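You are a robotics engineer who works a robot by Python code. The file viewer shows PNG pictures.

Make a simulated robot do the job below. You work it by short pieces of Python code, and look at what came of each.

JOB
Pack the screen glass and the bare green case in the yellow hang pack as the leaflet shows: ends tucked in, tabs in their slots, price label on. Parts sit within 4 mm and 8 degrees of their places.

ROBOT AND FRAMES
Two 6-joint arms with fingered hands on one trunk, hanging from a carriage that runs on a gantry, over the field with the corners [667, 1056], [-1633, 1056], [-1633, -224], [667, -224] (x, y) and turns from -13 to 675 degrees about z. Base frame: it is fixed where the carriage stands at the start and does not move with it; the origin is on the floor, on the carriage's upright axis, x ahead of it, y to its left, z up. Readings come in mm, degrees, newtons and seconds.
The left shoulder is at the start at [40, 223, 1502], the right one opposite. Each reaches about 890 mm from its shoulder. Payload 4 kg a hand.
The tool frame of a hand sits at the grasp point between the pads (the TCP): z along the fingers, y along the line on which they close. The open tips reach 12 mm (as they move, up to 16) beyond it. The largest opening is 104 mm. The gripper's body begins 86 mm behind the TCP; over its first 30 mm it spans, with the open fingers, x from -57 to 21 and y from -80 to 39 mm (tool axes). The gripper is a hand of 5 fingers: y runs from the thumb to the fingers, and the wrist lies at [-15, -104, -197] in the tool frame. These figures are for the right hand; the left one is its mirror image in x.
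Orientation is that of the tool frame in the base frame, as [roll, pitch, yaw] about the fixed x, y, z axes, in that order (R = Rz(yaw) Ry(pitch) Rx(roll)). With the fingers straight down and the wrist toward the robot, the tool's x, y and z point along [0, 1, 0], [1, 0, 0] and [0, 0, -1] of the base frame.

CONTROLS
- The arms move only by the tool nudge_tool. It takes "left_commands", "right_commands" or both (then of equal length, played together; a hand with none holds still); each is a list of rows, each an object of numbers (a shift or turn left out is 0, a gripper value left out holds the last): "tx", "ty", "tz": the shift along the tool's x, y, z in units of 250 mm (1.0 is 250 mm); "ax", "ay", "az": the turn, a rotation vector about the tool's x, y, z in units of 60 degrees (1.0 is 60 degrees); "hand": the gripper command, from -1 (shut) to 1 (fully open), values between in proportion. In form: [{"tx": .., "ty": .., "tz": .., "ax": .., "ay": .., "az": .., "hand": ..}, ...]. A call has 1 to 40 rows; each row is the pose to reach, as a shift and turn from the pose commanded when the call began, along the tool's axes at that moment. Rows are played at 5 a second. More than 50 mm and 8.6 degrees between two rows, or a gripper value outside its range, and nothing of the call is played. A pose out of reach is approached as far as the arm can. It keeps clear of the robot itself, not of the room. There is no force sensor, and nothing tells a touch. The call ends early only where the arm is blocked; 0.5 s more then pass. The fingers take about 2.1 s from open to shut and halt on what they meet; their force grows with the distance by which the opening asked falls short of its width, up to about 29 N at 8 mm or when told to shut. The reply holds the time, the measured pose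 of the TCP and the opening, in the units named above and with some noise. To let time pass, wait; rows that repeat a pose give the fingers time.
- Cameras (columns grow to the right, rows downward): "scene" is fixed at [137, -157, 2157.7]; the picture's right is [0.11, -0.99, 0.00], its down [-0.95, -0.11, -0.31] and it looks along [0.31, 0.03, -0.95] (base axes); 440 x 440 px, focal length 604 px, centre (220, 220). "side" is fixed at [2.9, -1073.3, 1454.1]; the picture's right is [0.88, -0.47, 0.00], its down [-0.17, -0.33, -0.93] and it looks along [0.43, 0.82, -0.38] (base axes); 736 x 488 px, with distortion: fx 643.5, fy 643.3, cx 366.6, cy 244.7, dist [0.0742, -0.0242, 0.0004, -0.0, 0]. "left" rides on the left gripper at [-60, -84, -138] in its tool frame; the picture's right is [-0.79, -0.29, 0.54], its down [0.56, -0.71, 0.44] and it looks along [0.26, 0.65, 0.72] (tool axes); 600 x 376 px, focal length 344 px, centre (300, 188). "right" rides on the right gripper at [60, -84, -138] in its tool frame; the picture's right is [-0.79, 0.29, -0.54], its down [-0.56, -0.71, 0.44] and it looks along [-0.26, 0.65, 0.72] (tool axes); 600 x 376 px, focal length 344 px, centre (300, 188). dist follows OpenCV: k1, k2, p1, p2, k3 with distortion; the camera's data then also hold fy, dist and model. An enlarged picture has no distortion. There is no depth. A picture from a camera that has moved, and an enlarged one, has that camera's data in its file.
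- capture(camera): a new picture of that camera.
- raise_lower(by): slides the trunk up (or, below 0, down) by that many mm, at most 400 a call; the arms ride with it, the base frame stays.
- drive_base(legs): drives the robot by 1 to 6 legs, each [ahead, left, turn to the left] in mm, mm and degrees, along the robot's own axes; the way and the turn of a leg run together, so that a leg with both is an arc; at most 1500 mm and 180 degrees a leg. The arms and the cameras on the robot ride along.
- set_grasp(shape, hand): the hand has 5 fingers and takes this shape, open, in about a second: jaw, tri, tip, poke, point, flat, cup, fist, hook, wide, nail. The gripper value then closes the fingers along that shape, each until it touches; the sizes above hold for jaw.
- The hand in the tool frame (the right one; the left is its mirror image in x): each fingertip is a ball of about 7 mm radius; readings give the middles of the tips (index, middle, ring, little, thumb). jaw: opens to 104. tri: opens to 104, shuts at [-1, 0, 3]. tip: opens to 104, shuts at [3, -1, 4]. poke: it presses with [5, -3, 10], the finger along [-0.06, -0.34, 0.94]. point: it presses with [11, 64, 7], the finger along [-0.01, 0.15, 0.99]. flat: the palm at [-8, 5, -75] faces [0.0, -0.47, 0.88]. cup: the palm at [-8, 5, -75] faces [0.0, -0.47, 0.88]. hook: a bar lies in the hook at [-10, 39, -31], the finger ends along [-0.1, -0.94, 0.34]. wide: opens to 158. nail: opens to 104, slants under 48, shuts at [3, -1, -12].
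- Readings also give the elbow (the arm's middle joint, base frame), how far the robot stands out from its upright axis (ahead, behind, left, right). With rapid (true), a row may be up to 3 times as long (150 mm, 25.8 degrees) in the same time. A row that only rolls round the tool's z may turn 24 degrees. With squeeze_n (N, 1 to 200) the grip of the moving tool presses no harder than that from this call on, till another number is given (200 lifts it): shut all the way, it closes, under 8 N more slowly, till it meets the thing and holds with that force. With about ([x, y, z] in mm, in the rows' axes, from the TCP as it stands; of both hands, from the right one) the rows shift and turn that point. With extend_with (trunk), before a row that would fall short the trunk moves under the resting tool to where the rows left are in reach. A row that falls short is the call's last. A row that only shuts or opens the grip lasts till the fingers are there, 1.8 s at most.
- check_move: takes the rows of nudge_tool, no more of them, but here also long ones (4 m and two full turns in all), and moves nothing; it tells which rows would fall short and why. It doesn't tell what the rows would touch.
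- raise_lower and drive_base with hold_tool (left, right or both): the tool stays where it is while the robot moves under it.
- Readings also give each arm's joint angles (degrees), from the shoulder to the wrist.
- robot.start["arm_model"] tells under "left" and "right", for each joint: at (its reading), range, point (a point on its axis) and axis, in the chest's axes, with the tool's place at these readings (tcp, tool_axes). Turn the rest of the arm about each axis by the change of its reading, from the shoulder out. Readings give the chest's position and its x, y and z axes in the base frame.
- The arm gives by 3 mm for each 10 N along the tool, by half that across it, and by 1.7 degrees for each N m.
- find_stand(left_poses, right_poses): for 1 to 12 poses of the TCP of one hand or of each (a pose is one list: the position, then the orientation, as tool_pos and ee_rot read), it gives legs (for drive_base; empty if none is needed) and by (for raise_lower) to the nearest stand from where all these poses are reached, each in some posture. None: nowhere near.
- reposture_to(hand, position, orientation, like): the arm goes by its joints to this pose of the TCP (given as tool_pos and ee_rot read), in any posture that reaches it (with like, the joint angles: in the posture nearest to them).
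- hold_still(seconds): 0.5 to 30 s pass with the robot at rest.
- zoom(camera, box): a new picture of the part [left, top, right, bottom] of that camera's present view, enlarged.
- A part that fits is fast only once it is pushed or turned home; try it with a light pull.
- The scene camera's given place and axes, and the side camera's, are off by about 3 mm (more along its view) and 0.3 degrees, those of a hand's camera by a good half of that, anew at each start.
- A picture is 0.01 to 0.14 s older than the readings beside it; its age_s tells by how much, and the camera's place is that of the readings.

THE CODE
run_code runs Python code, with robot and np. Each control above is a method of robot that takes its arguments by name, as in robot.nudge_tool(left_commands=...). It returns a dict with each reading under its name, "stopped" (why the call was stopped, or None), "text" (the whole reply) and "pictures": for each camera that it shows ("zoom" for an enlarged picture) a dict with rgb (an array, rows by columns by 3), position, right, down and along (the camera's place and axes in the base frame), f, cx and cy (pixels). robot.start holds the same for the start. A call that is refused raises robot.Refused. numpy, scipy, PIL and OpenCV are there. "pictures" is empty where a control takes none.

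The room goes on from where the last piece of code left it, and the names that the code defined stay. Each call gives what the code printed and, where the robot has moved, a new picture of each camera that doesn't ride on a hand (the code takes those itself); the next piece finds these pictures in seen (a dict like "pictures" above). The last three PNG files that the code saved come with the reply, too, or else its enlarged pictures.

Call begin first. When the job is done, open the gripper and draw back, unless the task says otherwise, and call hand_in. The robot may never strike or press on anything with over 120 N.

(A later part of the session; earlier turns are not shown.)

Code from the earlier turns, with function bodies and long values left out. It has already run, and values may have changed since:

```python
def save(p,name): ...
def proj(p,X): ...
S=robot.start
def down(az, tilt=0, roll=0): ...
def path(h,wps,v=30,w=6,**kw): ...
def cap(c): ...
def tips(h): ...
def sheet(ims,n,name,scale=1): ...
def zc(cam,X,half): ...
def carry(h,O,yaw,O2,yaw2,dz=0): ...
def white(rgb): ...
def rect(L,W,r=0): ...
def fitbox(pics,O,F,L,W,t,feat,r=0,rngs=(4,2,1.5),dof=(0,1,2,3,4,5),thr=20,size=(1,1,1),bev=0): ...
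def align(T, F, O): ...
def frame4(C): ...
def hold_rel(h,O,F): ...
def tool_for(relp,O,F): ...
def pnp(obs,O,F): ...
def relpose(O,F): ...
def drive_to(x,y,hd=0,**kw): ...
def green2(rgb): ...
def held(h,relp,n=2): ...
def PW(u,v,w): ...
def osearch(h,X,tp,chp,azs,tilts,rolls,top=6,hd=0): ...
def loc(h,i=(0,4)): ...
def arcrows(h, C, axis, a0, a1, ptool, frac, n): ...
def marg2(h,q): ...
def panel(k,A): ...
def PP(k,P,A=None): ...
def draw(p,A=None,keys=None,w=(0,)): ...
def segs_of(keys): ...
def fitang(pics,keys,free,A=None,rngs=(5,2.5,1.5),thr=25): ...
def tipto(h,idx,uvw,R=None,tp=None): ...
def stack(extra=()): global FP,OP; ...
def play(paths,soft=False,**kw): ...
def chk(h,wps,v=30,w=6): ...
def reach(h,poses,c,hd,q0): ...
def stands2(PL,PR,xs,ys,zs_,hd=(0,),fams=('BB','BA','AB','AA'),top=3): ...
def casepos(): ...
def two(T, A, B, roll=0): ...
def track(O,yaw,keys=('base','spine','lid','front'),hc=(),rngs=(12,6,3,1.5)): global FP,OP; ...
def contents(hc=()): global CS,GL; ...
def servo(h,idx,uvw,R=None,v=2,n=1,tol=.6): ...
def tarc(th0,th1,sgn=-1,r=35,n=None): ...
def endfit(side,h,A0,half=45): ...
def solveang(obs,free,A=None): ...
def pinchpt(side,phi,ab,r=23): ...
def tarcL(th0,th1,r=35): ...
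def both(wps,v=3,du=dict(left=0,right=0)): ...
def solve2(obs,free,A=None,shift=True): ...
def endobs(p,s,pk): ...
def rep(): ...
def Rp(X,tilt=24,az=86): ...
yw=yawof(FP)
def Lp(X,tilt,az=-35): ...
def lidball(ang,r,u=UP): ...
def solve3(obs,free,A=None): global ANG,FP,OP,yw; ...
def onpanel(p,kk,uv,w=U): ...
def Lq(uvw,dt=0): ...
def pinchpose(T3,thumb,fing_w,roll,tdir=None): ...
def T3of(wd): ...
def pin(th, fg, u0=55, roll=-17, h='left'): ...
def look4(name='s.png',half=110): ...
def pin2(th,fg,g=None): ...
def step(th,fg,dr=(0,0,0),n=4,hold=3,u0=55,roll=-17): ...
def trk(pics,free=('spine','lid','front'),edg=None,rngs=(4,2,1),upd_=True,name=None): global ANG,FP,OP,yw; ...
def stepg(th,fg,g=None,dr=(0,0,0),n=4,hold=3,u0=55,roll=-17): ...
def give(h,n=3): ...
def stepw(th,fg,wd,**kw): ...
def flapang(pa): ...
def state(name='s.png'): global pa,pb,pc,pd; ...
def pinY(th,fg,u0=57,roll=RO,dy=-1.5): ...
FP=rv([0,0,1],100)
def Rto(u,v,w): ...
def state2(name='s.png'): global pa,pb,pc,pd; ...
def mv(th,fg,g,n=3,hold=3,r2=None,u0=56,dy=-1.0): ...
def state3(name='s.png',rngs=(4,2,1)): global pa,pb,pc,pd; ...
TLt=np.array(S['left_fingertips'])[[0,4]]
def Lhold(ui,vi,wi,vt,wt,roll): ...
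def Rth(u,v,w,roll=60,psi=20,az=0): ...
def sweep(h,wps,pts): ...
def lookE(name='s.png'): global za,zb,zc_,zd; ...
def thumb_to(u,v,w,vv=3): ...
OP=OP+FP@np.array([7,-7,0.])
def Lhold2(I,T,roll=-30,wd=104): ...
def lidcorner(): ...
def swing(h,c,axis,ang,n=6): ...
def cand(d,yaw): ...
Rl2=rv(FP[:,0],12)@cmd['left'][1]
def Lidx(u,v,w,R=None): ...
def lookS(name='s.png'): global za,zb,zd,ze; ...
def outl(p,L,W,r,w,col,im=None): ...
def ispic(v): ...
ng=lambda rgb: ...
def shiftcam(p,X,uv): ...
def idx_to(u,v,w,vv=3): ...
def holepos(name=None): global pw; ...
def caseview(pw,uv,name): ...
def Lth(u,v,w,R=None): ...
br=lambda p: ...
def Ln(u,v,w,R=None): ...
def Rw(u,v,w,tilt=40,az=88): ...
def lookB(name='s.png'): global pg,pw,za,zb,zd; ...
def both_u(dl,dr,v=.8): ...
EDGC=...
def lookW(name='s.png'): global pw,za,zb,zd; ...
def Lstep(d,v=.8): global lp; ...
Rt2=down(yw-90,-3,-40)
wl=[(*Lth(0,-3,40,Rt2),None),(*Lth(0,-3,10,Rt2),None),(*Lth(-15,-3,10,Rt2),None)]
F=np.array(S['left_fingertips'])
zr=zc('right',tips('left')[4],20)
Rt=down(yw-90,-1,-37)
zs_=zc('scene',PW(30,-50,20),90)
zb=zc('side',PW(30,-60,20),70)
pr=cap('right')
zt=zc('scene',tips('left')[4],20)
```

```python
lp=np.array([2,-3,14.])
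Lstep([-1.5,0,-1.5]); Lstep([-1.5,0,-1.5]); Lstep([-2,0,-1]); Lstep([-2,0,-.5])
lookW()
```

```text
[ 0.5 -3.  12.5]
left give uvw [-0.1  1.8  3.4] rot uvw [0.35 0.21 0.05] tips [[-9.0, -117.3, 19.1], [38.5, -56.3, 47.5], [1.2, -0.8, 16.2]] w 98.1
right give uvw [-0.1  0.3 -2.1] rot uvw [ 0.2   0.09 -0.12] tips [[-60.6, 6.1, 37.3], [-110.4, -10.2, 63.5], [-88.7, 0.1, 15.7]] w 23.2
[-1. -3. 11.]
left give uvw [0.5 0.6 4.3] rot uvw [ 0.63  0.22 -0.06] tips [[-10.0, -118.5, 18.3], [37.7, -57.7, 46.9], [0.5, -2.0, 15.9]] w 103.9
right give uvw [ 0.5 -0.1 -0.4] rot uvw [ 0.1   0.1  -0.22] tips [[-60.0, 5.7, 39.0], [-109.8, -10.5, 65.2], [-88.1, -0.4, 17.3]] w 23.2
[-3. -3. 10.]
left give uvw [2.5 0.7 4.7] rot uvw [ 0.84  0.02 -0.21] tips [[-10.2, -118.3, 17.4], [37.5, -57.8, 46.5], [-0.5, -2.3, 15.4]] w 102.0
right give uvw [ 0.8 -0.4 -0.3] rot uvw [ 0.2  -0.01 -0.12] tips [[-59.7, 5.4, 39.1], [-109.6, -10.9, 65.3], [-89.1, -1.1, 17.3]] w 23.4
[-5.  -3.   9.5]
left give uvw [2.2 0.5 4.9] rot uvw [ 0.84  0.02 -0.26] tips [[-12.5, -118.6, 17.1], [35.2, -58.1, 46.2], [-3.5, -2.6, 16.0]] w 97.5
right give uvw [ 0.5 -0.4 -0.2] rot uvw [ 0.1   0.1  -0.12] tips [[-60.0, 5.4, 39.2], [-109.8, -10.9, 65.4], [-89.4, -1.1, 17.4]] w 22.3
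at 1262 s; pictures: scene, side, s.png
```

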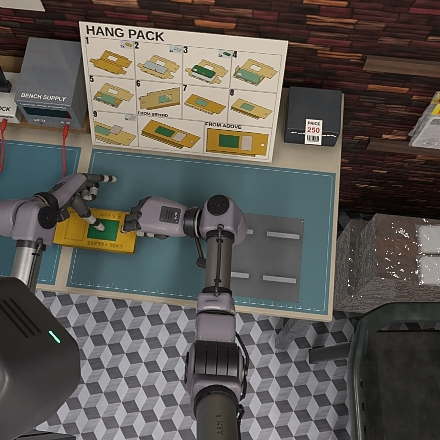

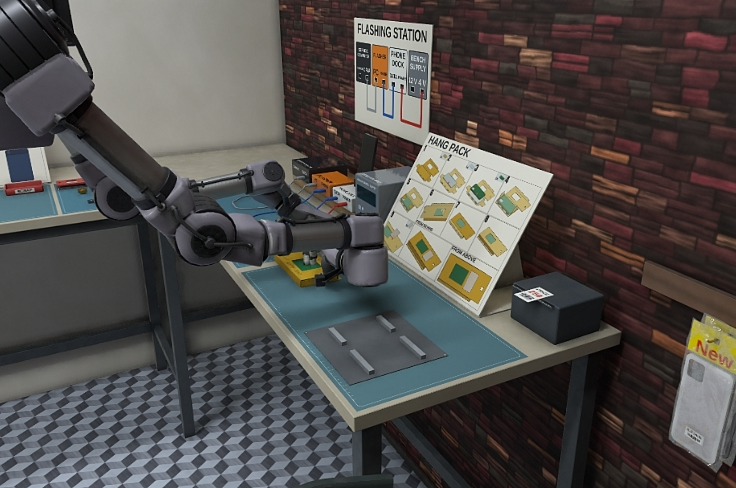

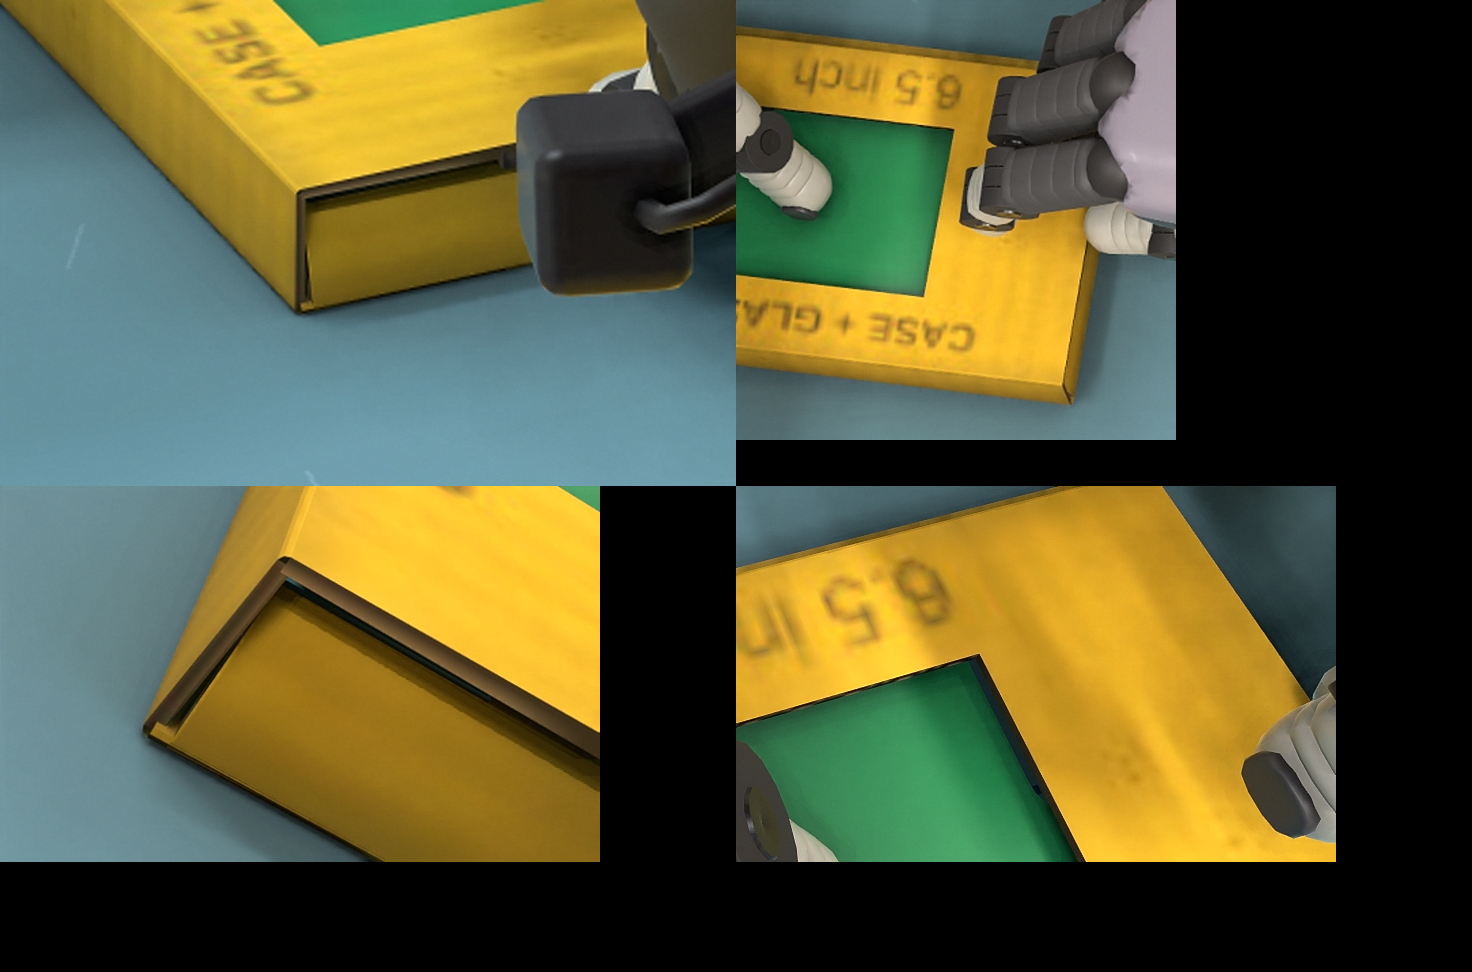

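```python
def snapW():
    return [br(zc('right',PW(-82,40,8),9)),br(zc('left',PW(-41,-8,12),10)),br(zc('scene',PW(-5,-3,12),22))]
A=snapW()
Lstep([-2,0,-1.5]); Lstep([-2,0,-1])
B=snapW(); sheet(A+B,3,'s.png')
```

```text
[-7. -3.  8.]
left give uvw [ 3.7 -0.3  7.1] rot uvw [ 0.91  0.12 -0.07] tips [[-12.8, -119.4, 17.8], [34.8, -58.8, 46.8], [-1.6, -2.4, 16.8]] w 95.6
right give uvw [ 0.6 -0.5 -0.3] rot uvw [ 0.1   0.1  -0.12] tips [[-59.9, 5.3, 39.1], [-109.7, -11.0, 65.3], [-88.8, -2.3, 18.6]] w 23.6
[-9. -3.  7.]
left give uvw [ 5.2 -1.   7.9] rot uvw [ 1.11  0.08 -0.37] tips [[-13.6, -120.0, 17.4], [34.3, -59.8, 46.6], [-2.4, -0.9, 17.4]] w 95.7
right give uvw [ 0.3 -1.  -1.8] rot uvw [ 0.1   0.1  -0.12] tips [[-60.2, 4.8, 37.6], [-110.0, -11.5, 63.8], [-88.6, -1.1, 15.3]] w 22.1
at 1268 s; pictures: scene, side, s.png
```

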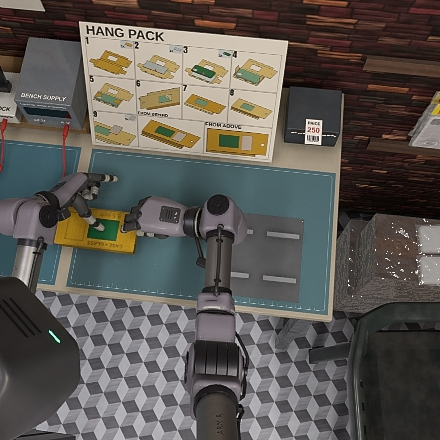

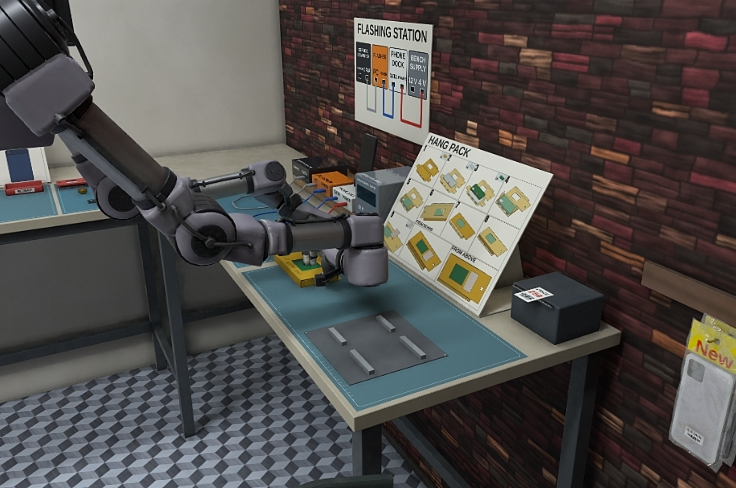

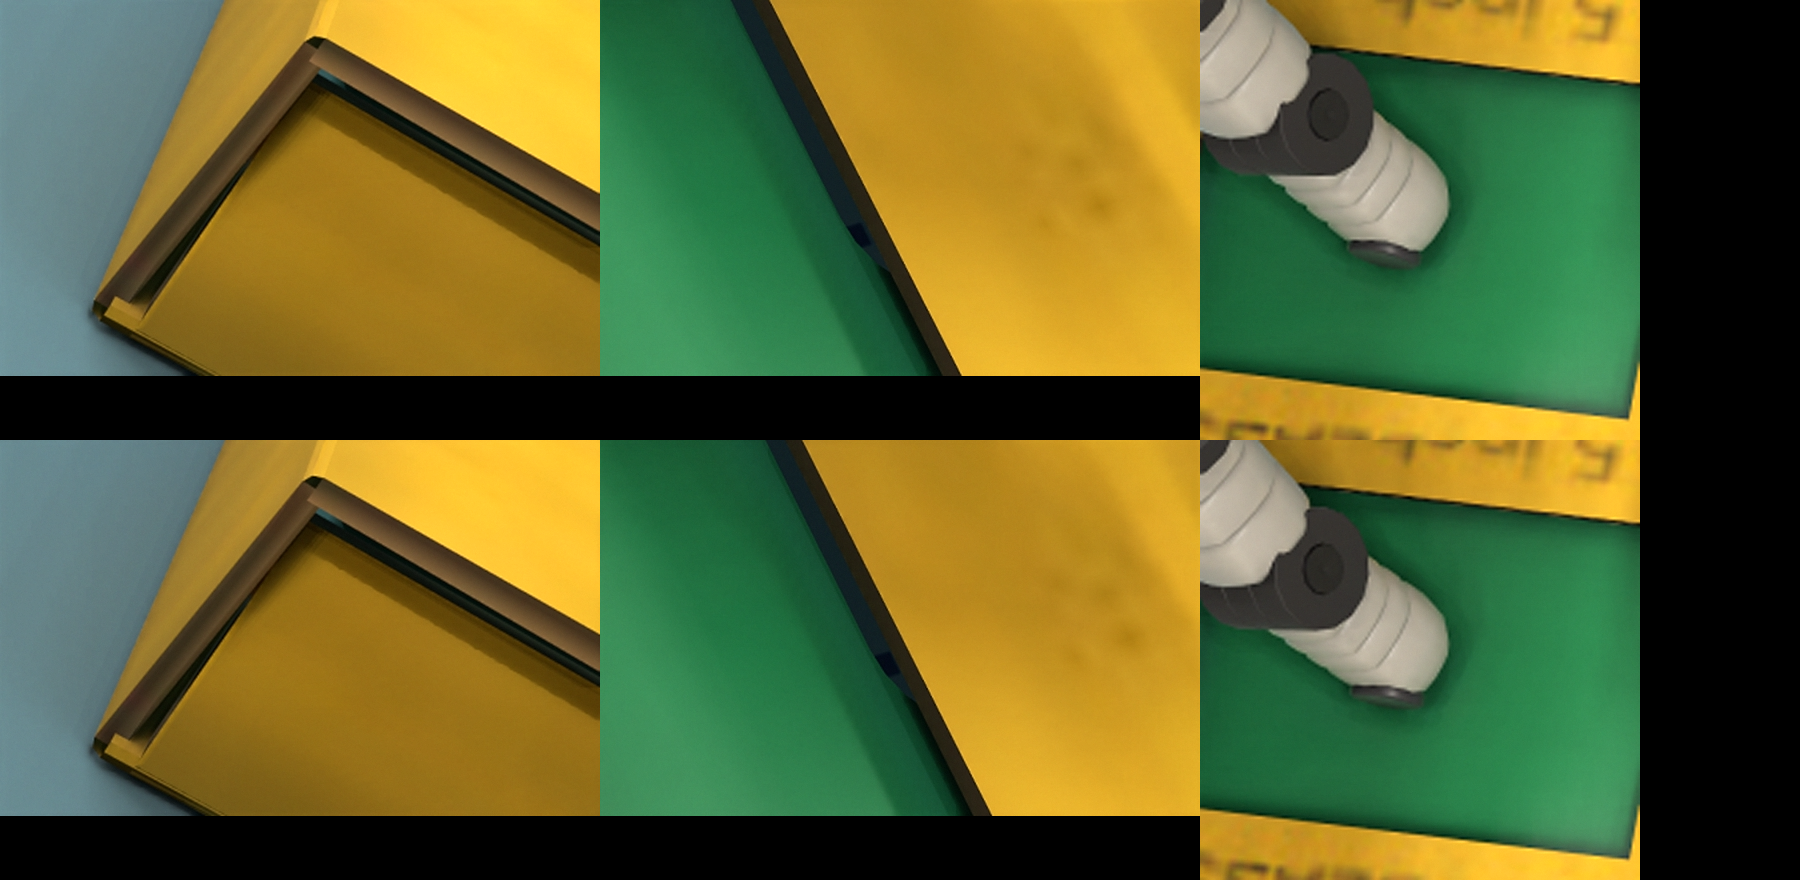

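```python
A=B
Lstep([-2,0,0]); Lstep([-2,0,0])
B=snapW(); sheet(A+B,3,'s.png')
```

```text
[-11.  -3.   7.]
left give uvw [ 2.4 -0.5  7.6] rot uvw [ 1.16  0.03 -0.35] tips [[-18.4, -119.5, 17.1], [29.5, -59.3, 46.4], [-7.8, -1.2, 16.7]] w 96.0
right give uvw [ 0.3 -1.  -1.8] rot uvw [ 0.1  -0.1  -0.12] tips [[-60.2, 4.8, 37.7], [-110.1, -11.5, 63.7], [-89.6, -0.4, 16.7]] w 23.6
[-13.  -3.   7.]
left give uvw [ 3.1 -1.7  7. ] rot uvw [ 1.28 -0.02 -0.29] tips [[-19.6, -120.7, 16.3], [28.1, -60.5, 45.9], [-8.6, -3.6, 15.9]] w 97.3
right give uvw [ 0.4 -1.1 -1.7] rot uvw [ 0.2   0.09 -0.12] tips [[-60.1, 4.7, 37.7], [-109.9, -11.6, 63.9], [-88.5, -0.7, 16.9]] w 22.5
at 1276 s; pictures: scene, side, s.png
```

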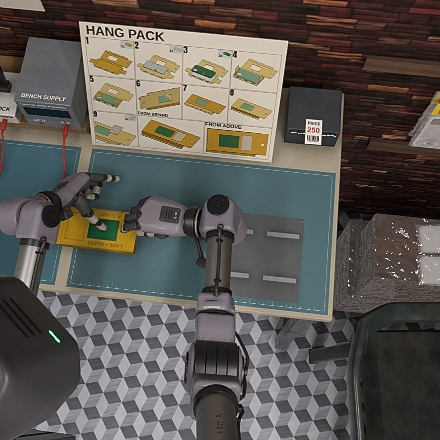

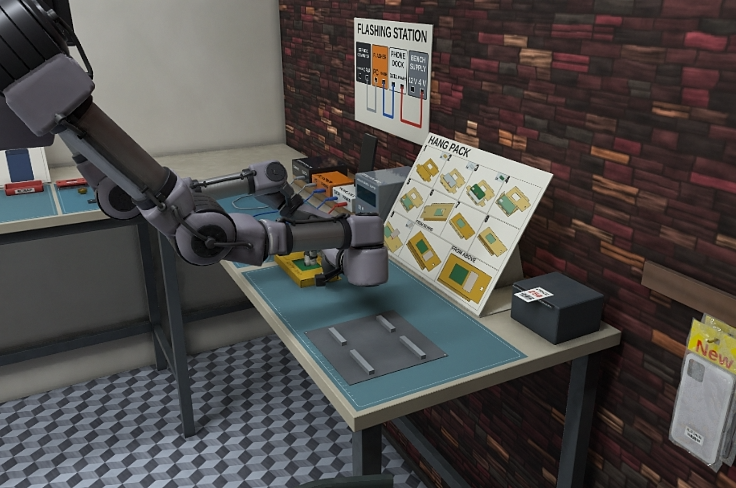

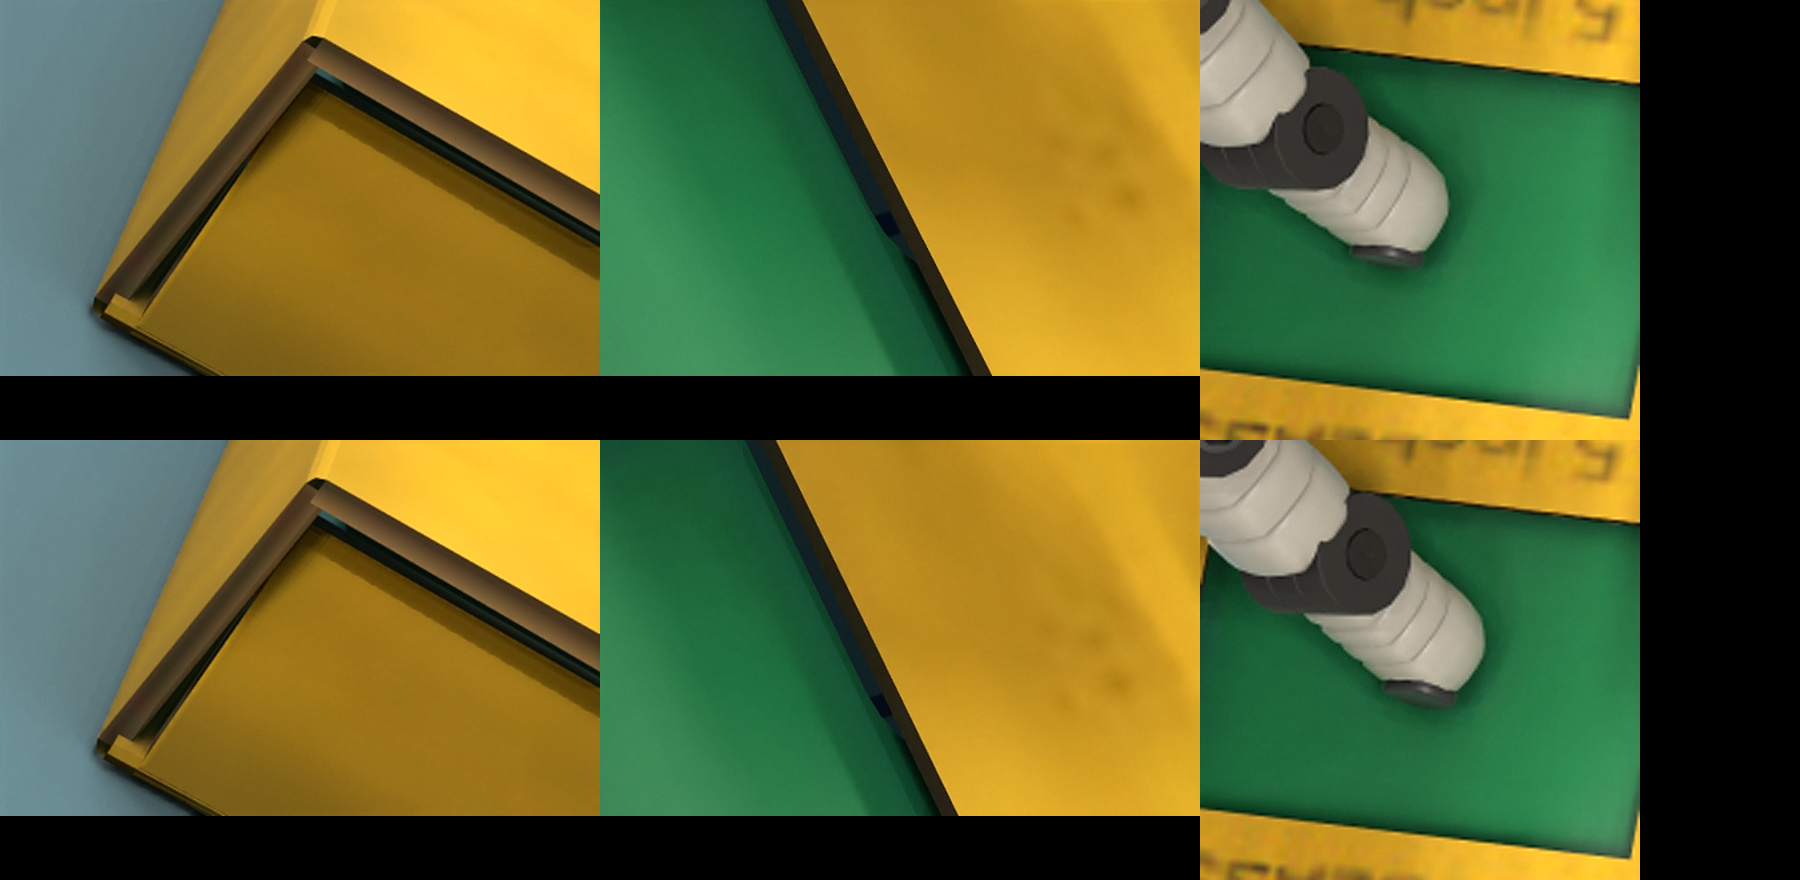

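```python
A=B
for k in range(3): Lstep([-4,0,0],v=.08)
B=snapW(); sheet(A+B,3,'s.png')
```

```text
[-17.  -3.   7.]
left give uvw [ 3.4 -1.6  8.7] rot uvw [ 1.27  0.08 -0.09] tips [[-23.1, -120.7, 18.0], [24.5, -60.3, 47.5], [-12.0, -2.8, 17.6]] w 96.2
right give uvw [ 0.3 -1.3 -1.6] rot uvw [ 0.21  0.19 -0.02] tips [[-60.2, 4.6, 37.8], [-109.9, -11.9, 64.1], [-88.8, -1.6, 16.2]] w 22.5
[-21.  -3.   7.]
left give uvw [ 2.9 -2.   8.1] rot uvw [ 1.15  0.08 -0.3 ] tips [[-27.9, -121.0, 17.5], [19.9, -60.7, 46.8], [-17.7, -4.2, 17.0]] w 97.3
right give uvw [-0.1 -1.1 -1.6] rot uvw [ 0.21  0.19 -0.02] tips [[-60.6, 4.8, 37.8], [-110.3, -11.7, 64.1], [-89.2, -1.4, 16.2]] w 21.1
[-25.  -3.   7.]
left give uvw [ 3.4 -2.2  8.3] rot uvw [ 1.55  0.14 -0.3 ] tips [[-31.4, -121.2, 17.3], [16.5, -61.2, 47.0], [-21.0, -3.7, 18.0]] w 96.4
right give uvw [ 0.  -1.4 -1.4] rot uvw [ 0.21  0.19 -0.02] tips [[-60.5, 4.5, 38.0], [-110.2, -12.0, 64.3], [-88.9, -1.1, 16.9]] w 20.7
at 1315 s; pictures: scene, side, s.png
```

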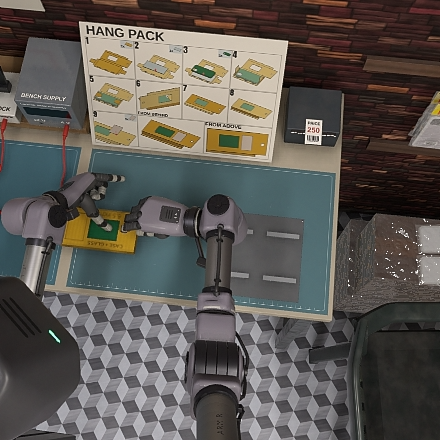

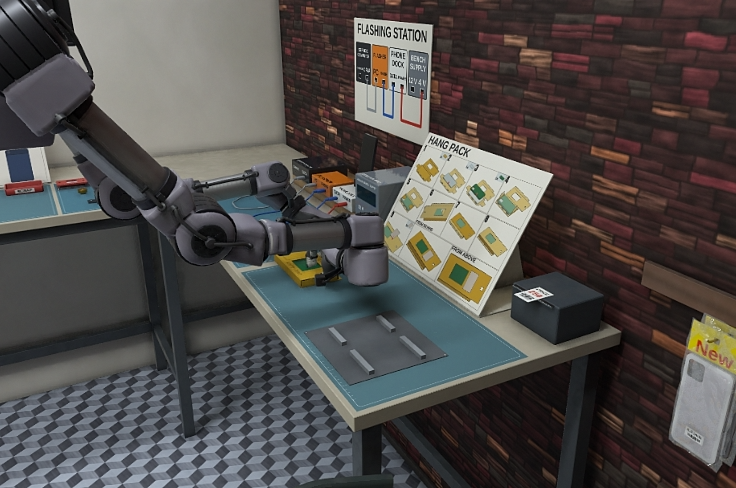

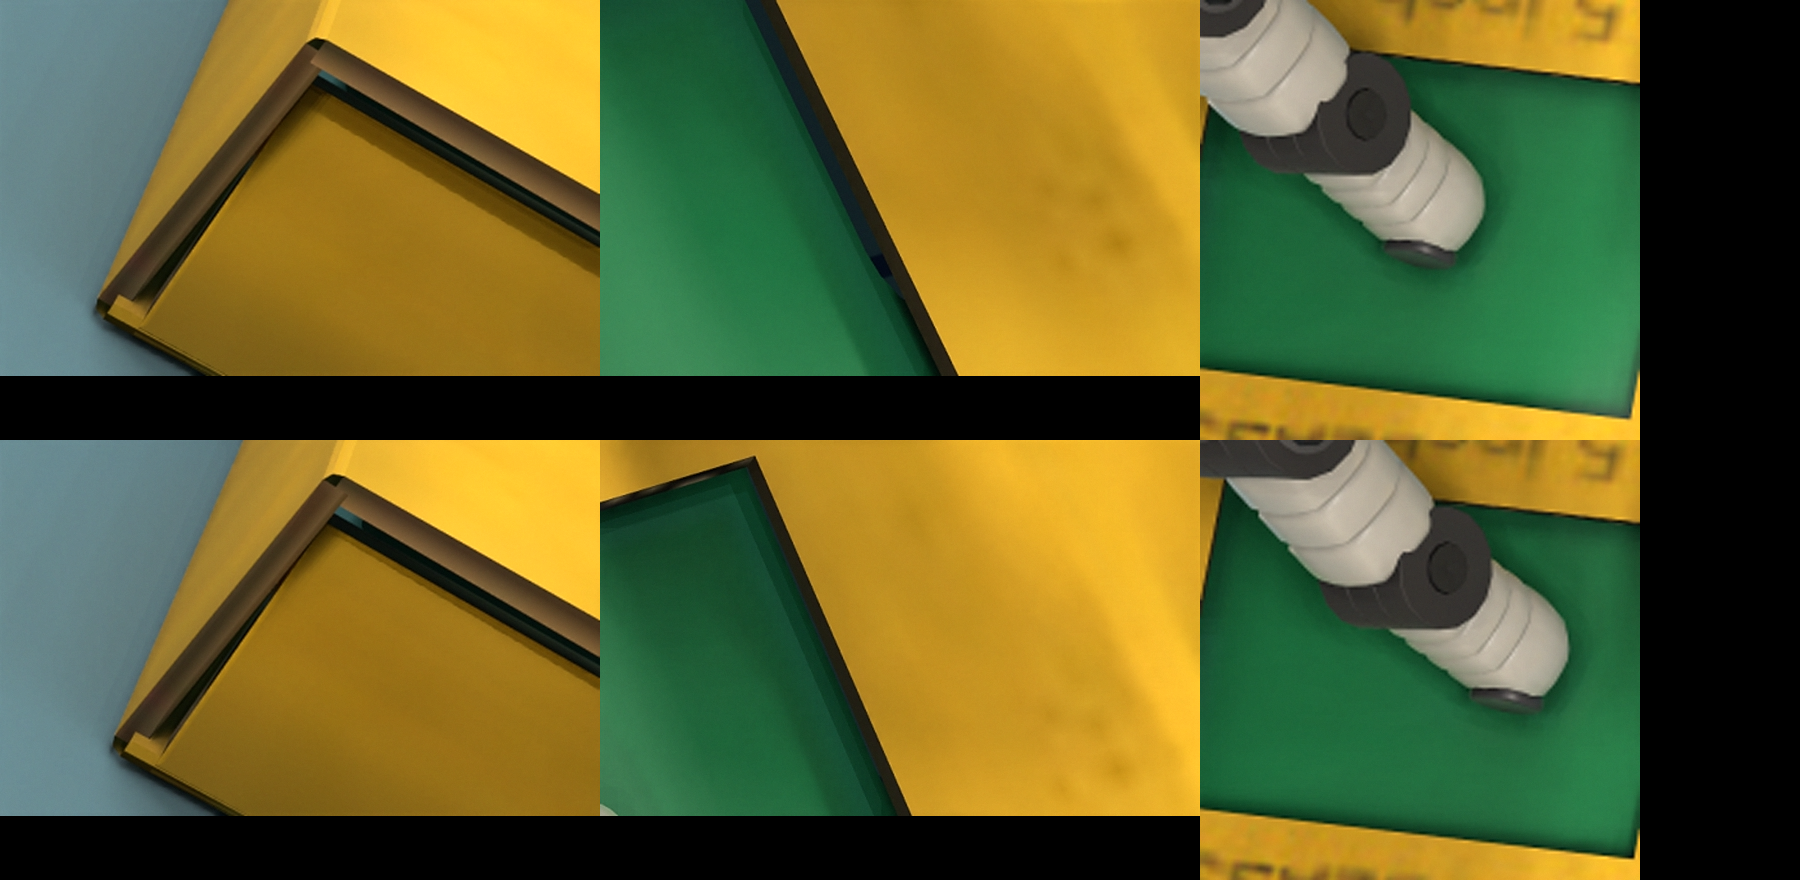

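```python
path('left',[(*Lth(-22,-3,10),None),(*Lth(-21,-3,20),None)],v=1.5)
path('right',[(*Rw(-96,0,17.5),None)],v=2)
path('left',[(*Lth(0,-3,45),None)],v=8)
path('right',[(*Rw(-110,0,40),None),(*Rw(-150,0,110),None)],v=25)
za=zc('scene',PW(0,0,12),130); zb=zc('side',PW(0,0,10),130)
trk([za,zb],free=(),edg=EDGC)
ze=zc('side',PW(-83,-40,8),9); zf=zc('side',PW(-83,40,8),9)
sheet([br(ze),br(zf)],2,'e.png')
for v in(-40.5,):
  for a in (90,100,110):
    d=np.array([-np.cos(np.radians(a)),0,np.sin(np.radians(a))])
    print(a,proj(ze,np.array([PW(-83.6,v,0),PW(*(np.array([-83.6,v,0])+13*d))])).round(1).tolist())
```

```text
[494.7 162.2 863.4] 89.6 {} n 228 med 0.21
90 [[372.8, 301.0], [371.5, 213.6]]
100 [[372.8, 301.0], [364.5, 208.8]]
110 [[372.8, 301.0], [357.8, 206.7]]
at 1323 s; pictures: scene, side, e.png
```

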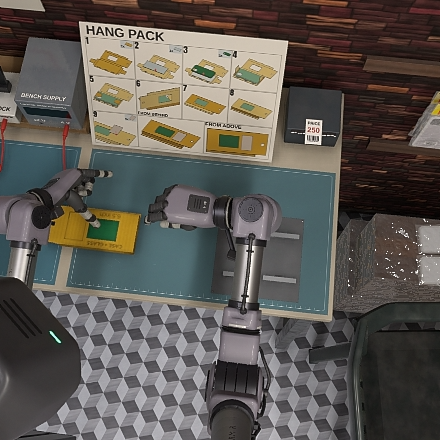

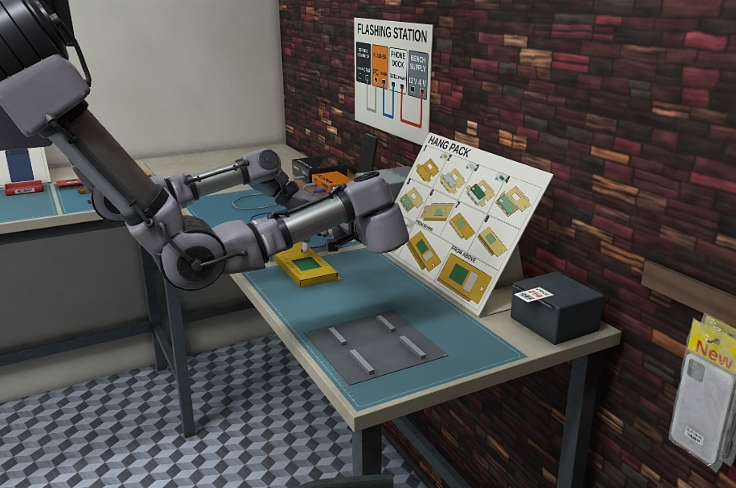

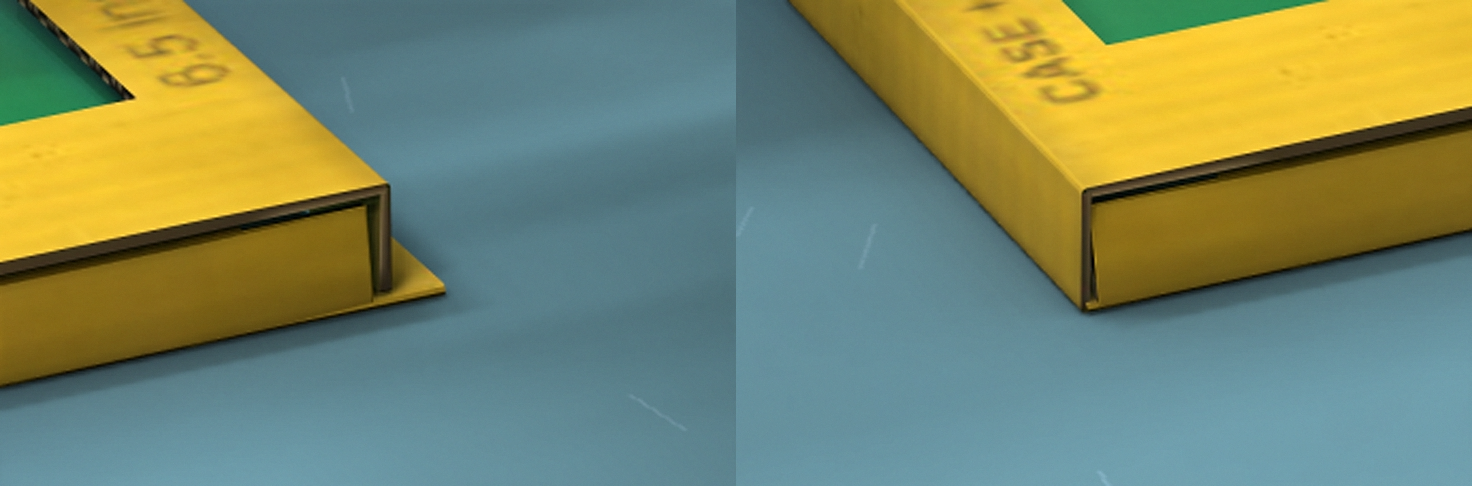

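```python
wps=[(*Rw(-110,0,50),None),(*Rw(-100,0,18),None)]
assert chk('right',wps)
path('right',wps,v=20); path('right',[(*Rw(-93,0,17.5),None)],v=3); give('right')
path('left',[(*Lth(4,-2,22),None)],v=5); path('left',[(*Lth(4,-2,14),None)],v=1); give('left')
path('right',[(*Rw(-90,0,17.5),None)],v=.8); give('right')
lp=np.array([4,-2,14.])
Lstep([-3,0,-3]); Lstep([-4,0,-3]); Lstep([-2,0,-1],v=.3)
A=snapW()
for k in range(3): Lstep([-4,0,0],v=.08)
B=snapW(); sheet(A+B,3,'s.png')
```

```text
right margin 5.3 end q [ 30.  -6.   0.  54.  72. -84. -95.]
right give uvw [ 0.2  1.3 -1.1] rot uvw [ 0.2  -0.01  0.29] tips [[-64.3, 7.3, 38.3], [-114.1, -9.4, 64.5], [-92.7, 1.6, 17.2]] w 21.8
left give uvw [-0.8  0.8  0.5] rot uvw [0.14 0.21 0.18] tips [[-5.2, -117.4, 18.0], [41.7, -55.9, 46.1], [5.0, 2.5, 15.8]] w 99.7
right give uvw [-1.1  1.2 -0.9] rot uvw [ 0.2  -0.01  0.29] tips [[-62.7, 7.2, 38.5], [-112.4, -9.5, 64.7], [-89.8, 0.9, 16.7]] w 21.8
[ 1. -2. 11.]
left give uvw [0.1 0.5 3. ] rot uvw [ 0.04  0.11 -0.01] tips [[-7.5, -117.7, 17.5], [39.6, -56.3, 45.6], [3.8, 2.8, 16.3]] w 101.4
right give uvw [-1.   1.  -0.8] rot uvw [ 0.2  -0.01  0.29] tips [[-62.6, 7.0, 38.6], [-112.3, -9.7, 64.8], [-91.1, 1.0, 16.9]] w 23.1
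[-3. -2.  8.]
left give uvw [-0.4 -1.9  3.7] rot uvw [ 0.59  0.22 -0.23] tips [[-12.2, -120.0, 14.7], [35.2, -59.0, 43.4], [0.8, 3.1, 14.9]] w 101.5
right give uvw [-0.9  0.9 -0.3] rot uvw [ 0.2  -0.01  0.29] tips [[-62.5, 6.9, 39.1], [-112.2, -9.8, 65.3], [-91.0, 0.9, 17.4]] w 21.6
[-5. -2.  7.]
left give uvw [ 0.8 -2.3  5.1] rot uvw [ 0.52  0.02 -0.17] tips [[-13.0, -120.4, 15.1], [34.2, -59.4, 43.8], [-0.4, 3.8, 16.1]] w 101.5
right give uvw [-0.7 -0.1 -1.1] rot uvw [ 0.2  -0.01  0.29] tips [[-62.3, 5.9, 38.3], [-112.0, -10.8, 64.5], [-90.8, -0.1, 16.6]] w 22.5
[-9. -2.  7.]
left give uvw [ 3.2 -0.7  3.4] rot uvw [ 0.55  0.12 -0.2 ] tips [[-14.6, -118.8, 13.4], [32.7, -57.8, 42.1], [-1.7, 5.1, 15.1]] w 101.5
right give uvw [-0.5  1.2  0.2] rot uvw [ 0.2  -0.01  0.29] tips [[-62.1, 7.1, 39.6], [-111.8, -9.6, 65.8], [-90.6, 1.1, 17.9]] w 22.2
[-13.  -2.   7.]
left give uvw [ 2.6 -0.2  5. ] rot uvw [ 0.44 -0.08 -0.21] tips [[-19.2, -118.3, 15.1], [28.0, -57.3, 43.8], [-5.6, 6.8, 17.7]] w 101.5
right give uvw [-0.6  1.2  0.3] rot uvw [ 0.2  -0.01  0.29] tips [[-62.2, 7.1, 39.7], [-111.9, -9.6, 65.9], [-90.7, 1.1, 18.0]] w 21.5
[-17.  -2.   7.]
left give uvw [ 2.2 -0.1  4.8] rot uvw [ 0.52  0.02 -0.37] tips [[-23.7, -118.2, 14.8], [23.7, -57.3, 43.5], [-9.5, 6.8, 16.9]] w 101.5
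right give uvw [-0.7  1.1  0.4] rot uvw [ 0.2  -0.01  0.29] tips [[-62.3, 7.1, 39.8], [-112.0, -9.6, 66.0], [-90.8, 1.1, 18.1]] w 21.9
at 1380 s; pictures: scene, side, s.png
```

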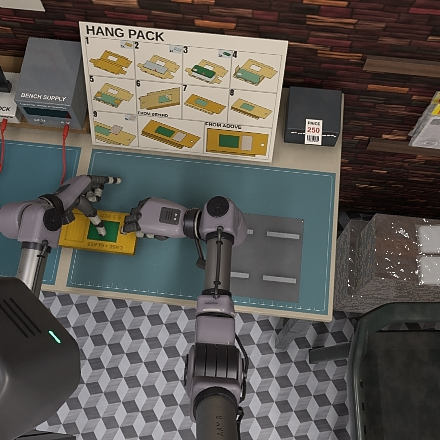

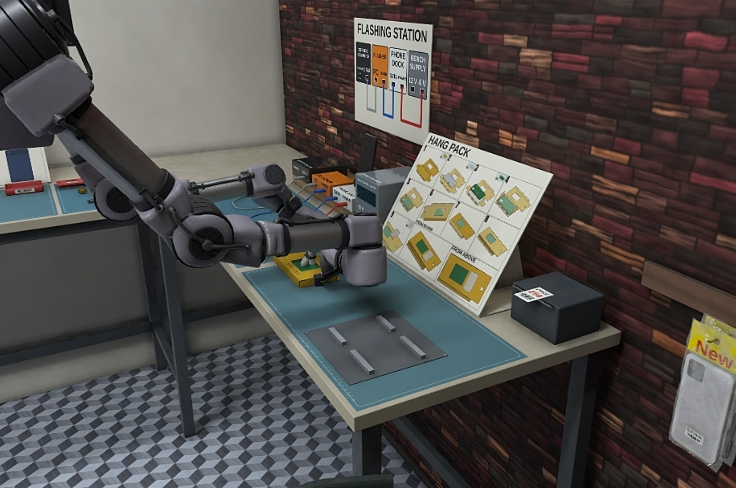

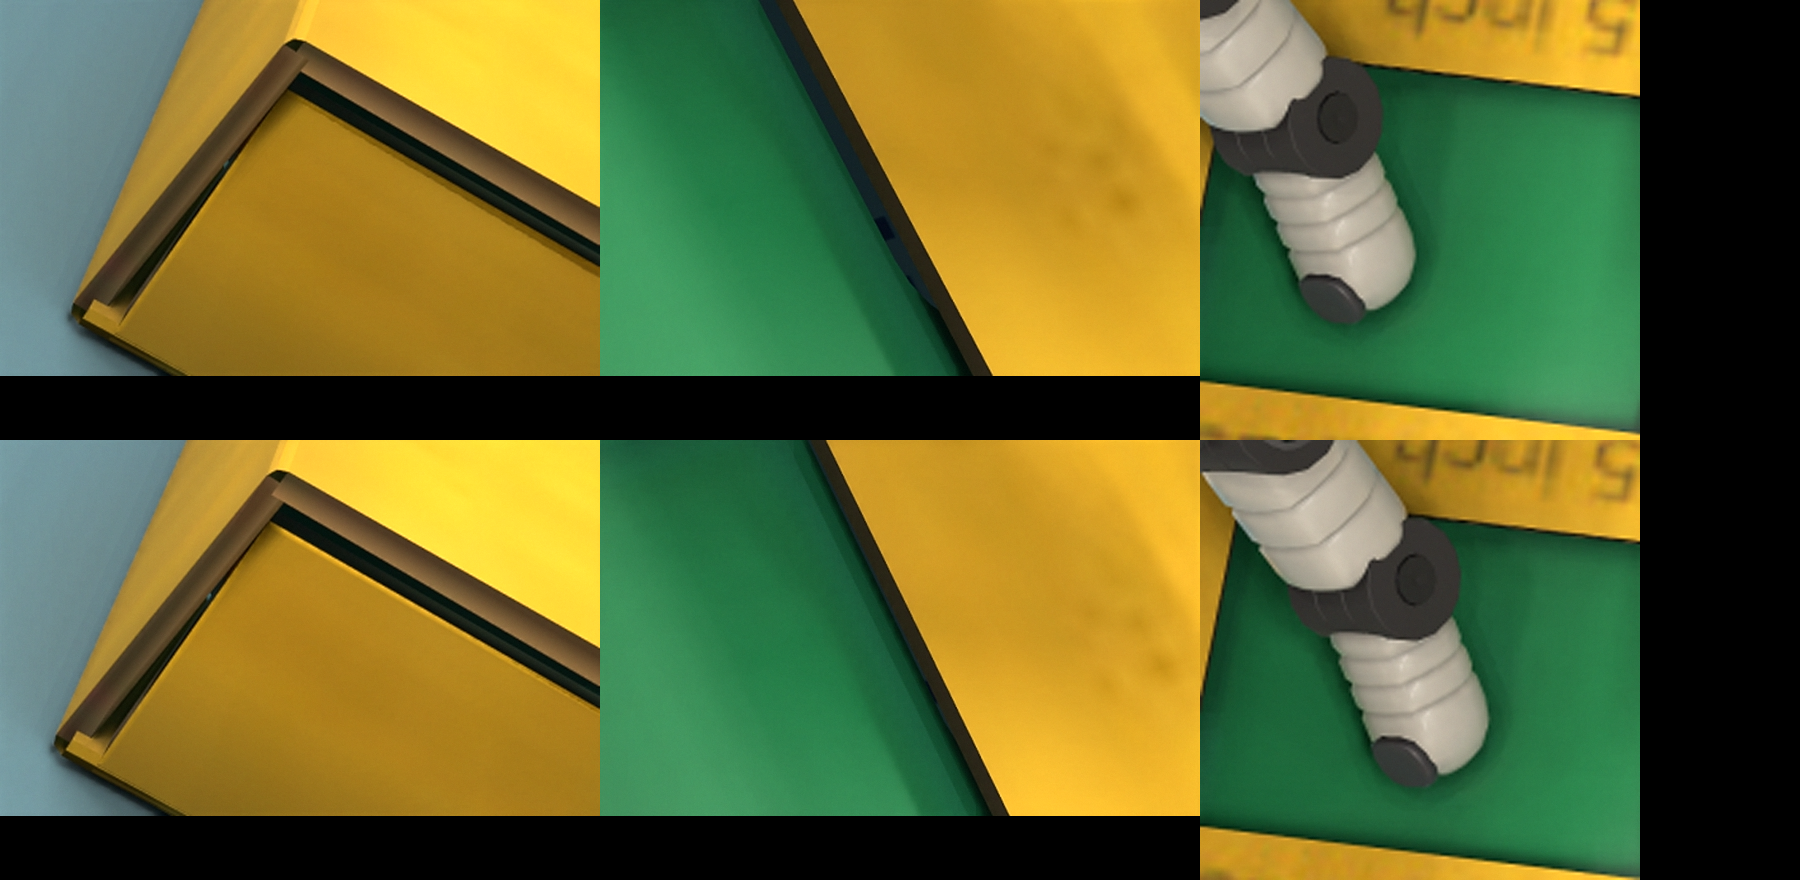

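```python
for k in range(2): Lstep([-4,-1,0],v=.08)
def release():
    path('left',[(*Lth(lp[0]+2,lp[1],lp[2]+3),None),(*Lth(lp[0]+3,lp[1],20),None)],v=1.5)
    path('right',[(*Rw(-96,0,17.5),None)],v=2)
    path('left',[(*Lth(0,-3,45),None)],v=8)
    path('right',[(*Rw(-110,0,40),None),(*Rw(-150,0,110),None)],v=25)
def wallR():
    global za,zb,ze,zf
    za=zc('scene',PW(0,0,12),130); zb=zc('side',PW(0,0,10),130)
    trk([za,zb],free=(),edg=EDGC)
    ze=zc('side',PW(-83,-40,8),9); zf=zc('side',PW(-83,40,8),9)
    sheet([br(ze)[150:340,270:470],br(zf)[150:340,270:470]],2,'e.png',4)
    for a in (90,100,110):
        d=np.array([-np.cos(np.radians(a)),0,np.sin(np.radians(a))])
        print(a,((proj(ze,np.array([PW(-83.6,-40.5,0),PW(*(np.array([-83.6,-40.5,0])+13*d))]))-[270,150])*4).round(0).tolist())
release(); wallR()
```

```text
[-21.  -3.   7.]
left give uvw [ 2.8 -0.3  5.1] rot uvw [ 0.4  -0.09 -0.43] tips [[-27.2, -119.4, 15.3], [20.2, -58.5, 43.9], [-12.9, 6.9, 17.2]] w 101.5
right give uvw [-0.7  1.1  0.4] rot uvw [ 0.2  -0.01  0.29] tips [[-62.3, 7.1, 39.8], [-112.0, -9.6, 66.0], [-90.8, 1.1, 18.1]] w 21.3
[-25.  -4.   7.]
left give uvw [1.7 0.4 3.5] rot uvw [ 0.52  0.02 -0.47] tips [[-32.4, -119.6, 13.5], [15.2, -58.8, 42.2], [-17.9, 6.8, 14.8]] w 101.5
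right give uvw [-0.4  1.5  0. ] rot uvw [0.1  0.1  0.19] tips [[-62.0, 7.4, 39.4], [-111.7, -9.2, 65.6], [-90.6, 1.4, 17.7]] w 23.8
[492.6 162.8 863.4] 89.0 {} n 227 med 0.22
90 [[422.0, 588.0], [417.0, 238.0]]
100 [[422.0, 588.0], [389.0, 219.0]]
110 [[422.0, 588.0], [363.0, 211.0]]
at 1412 s; pictures: scene, side, e.png
```

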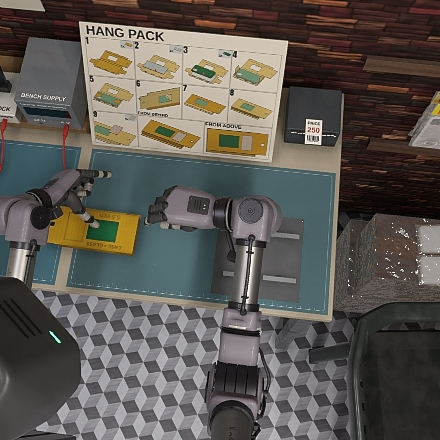

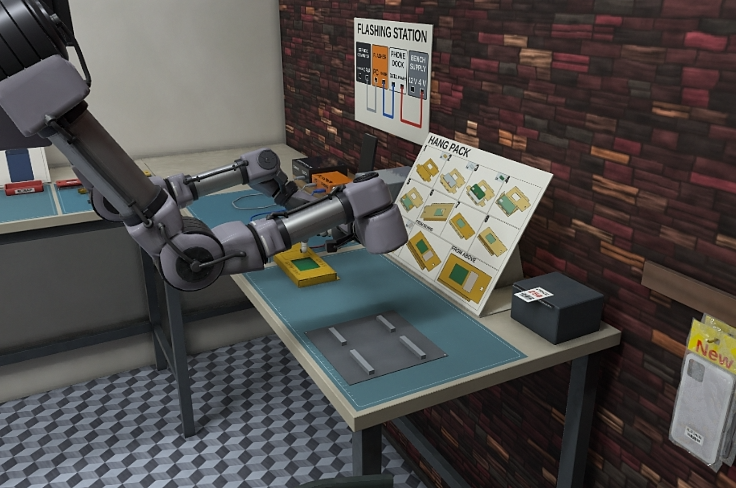

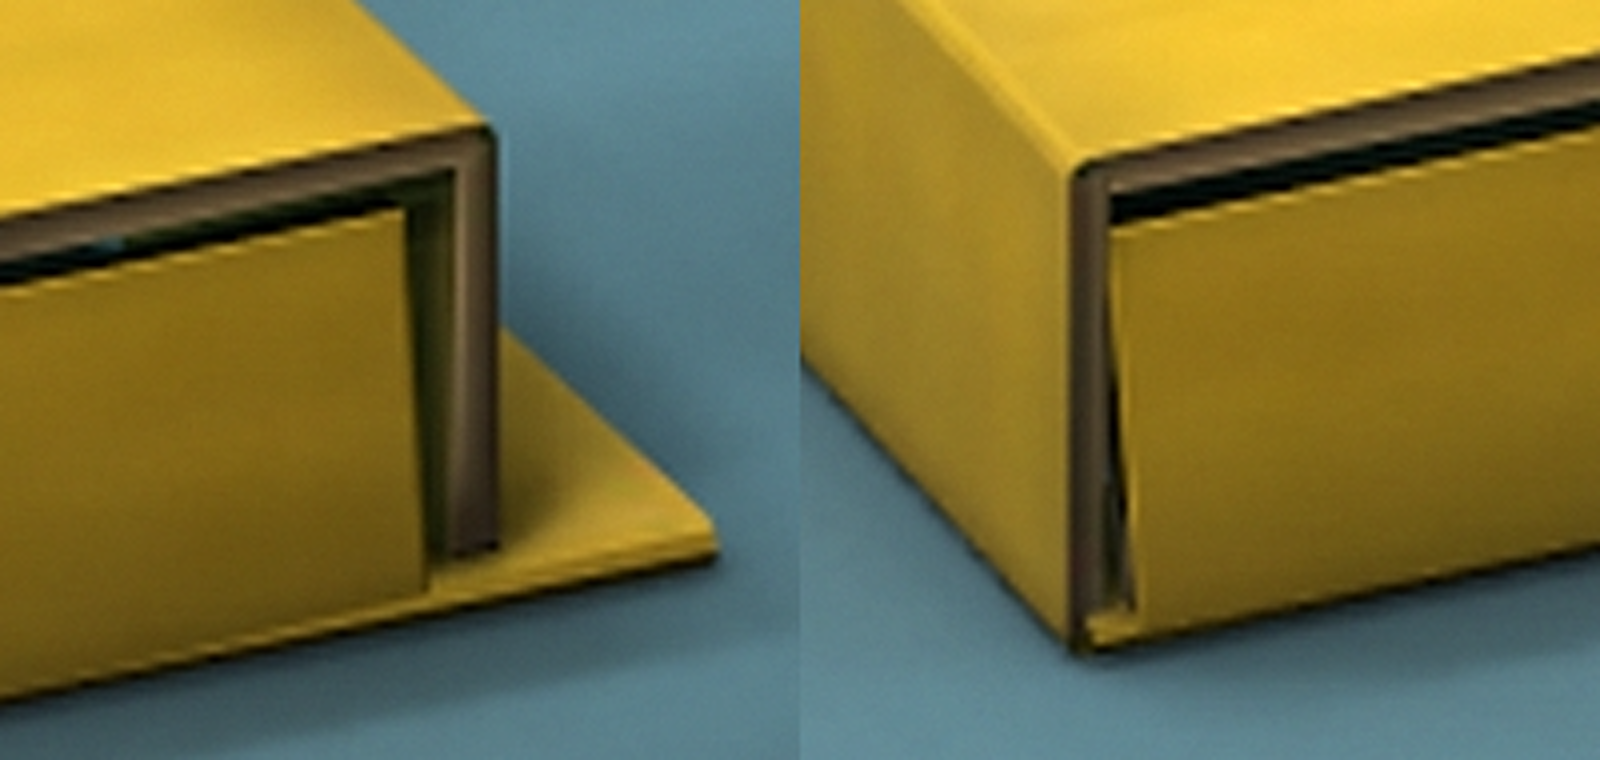

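```python
print(Rl2)
wl=[(*Lth(0,-3,70),None),(*Lidx(10,-15,40),None)]
print(chk('left',wl))
wl2=[(*Lth(20,-3,45),None)]
path('left',wl2,v=10)
pw=zc('left',PW(-40,-8,11),22); save(br(pw),'s.png'); print((pw['position']-OP)@FP)
```

```text
[[ 0.3   0.94 -0.19]
 [ 0.79 -0.35 -0.49]
 [-0.53  0.   -0.85]]
left margin 6.2 end q [  7.   5.   0.  98.  43. -76.  -8.]
True
[ 56.53  21.99 190.7 ]
at 1413 s; pictures: scene, side, s.png
```

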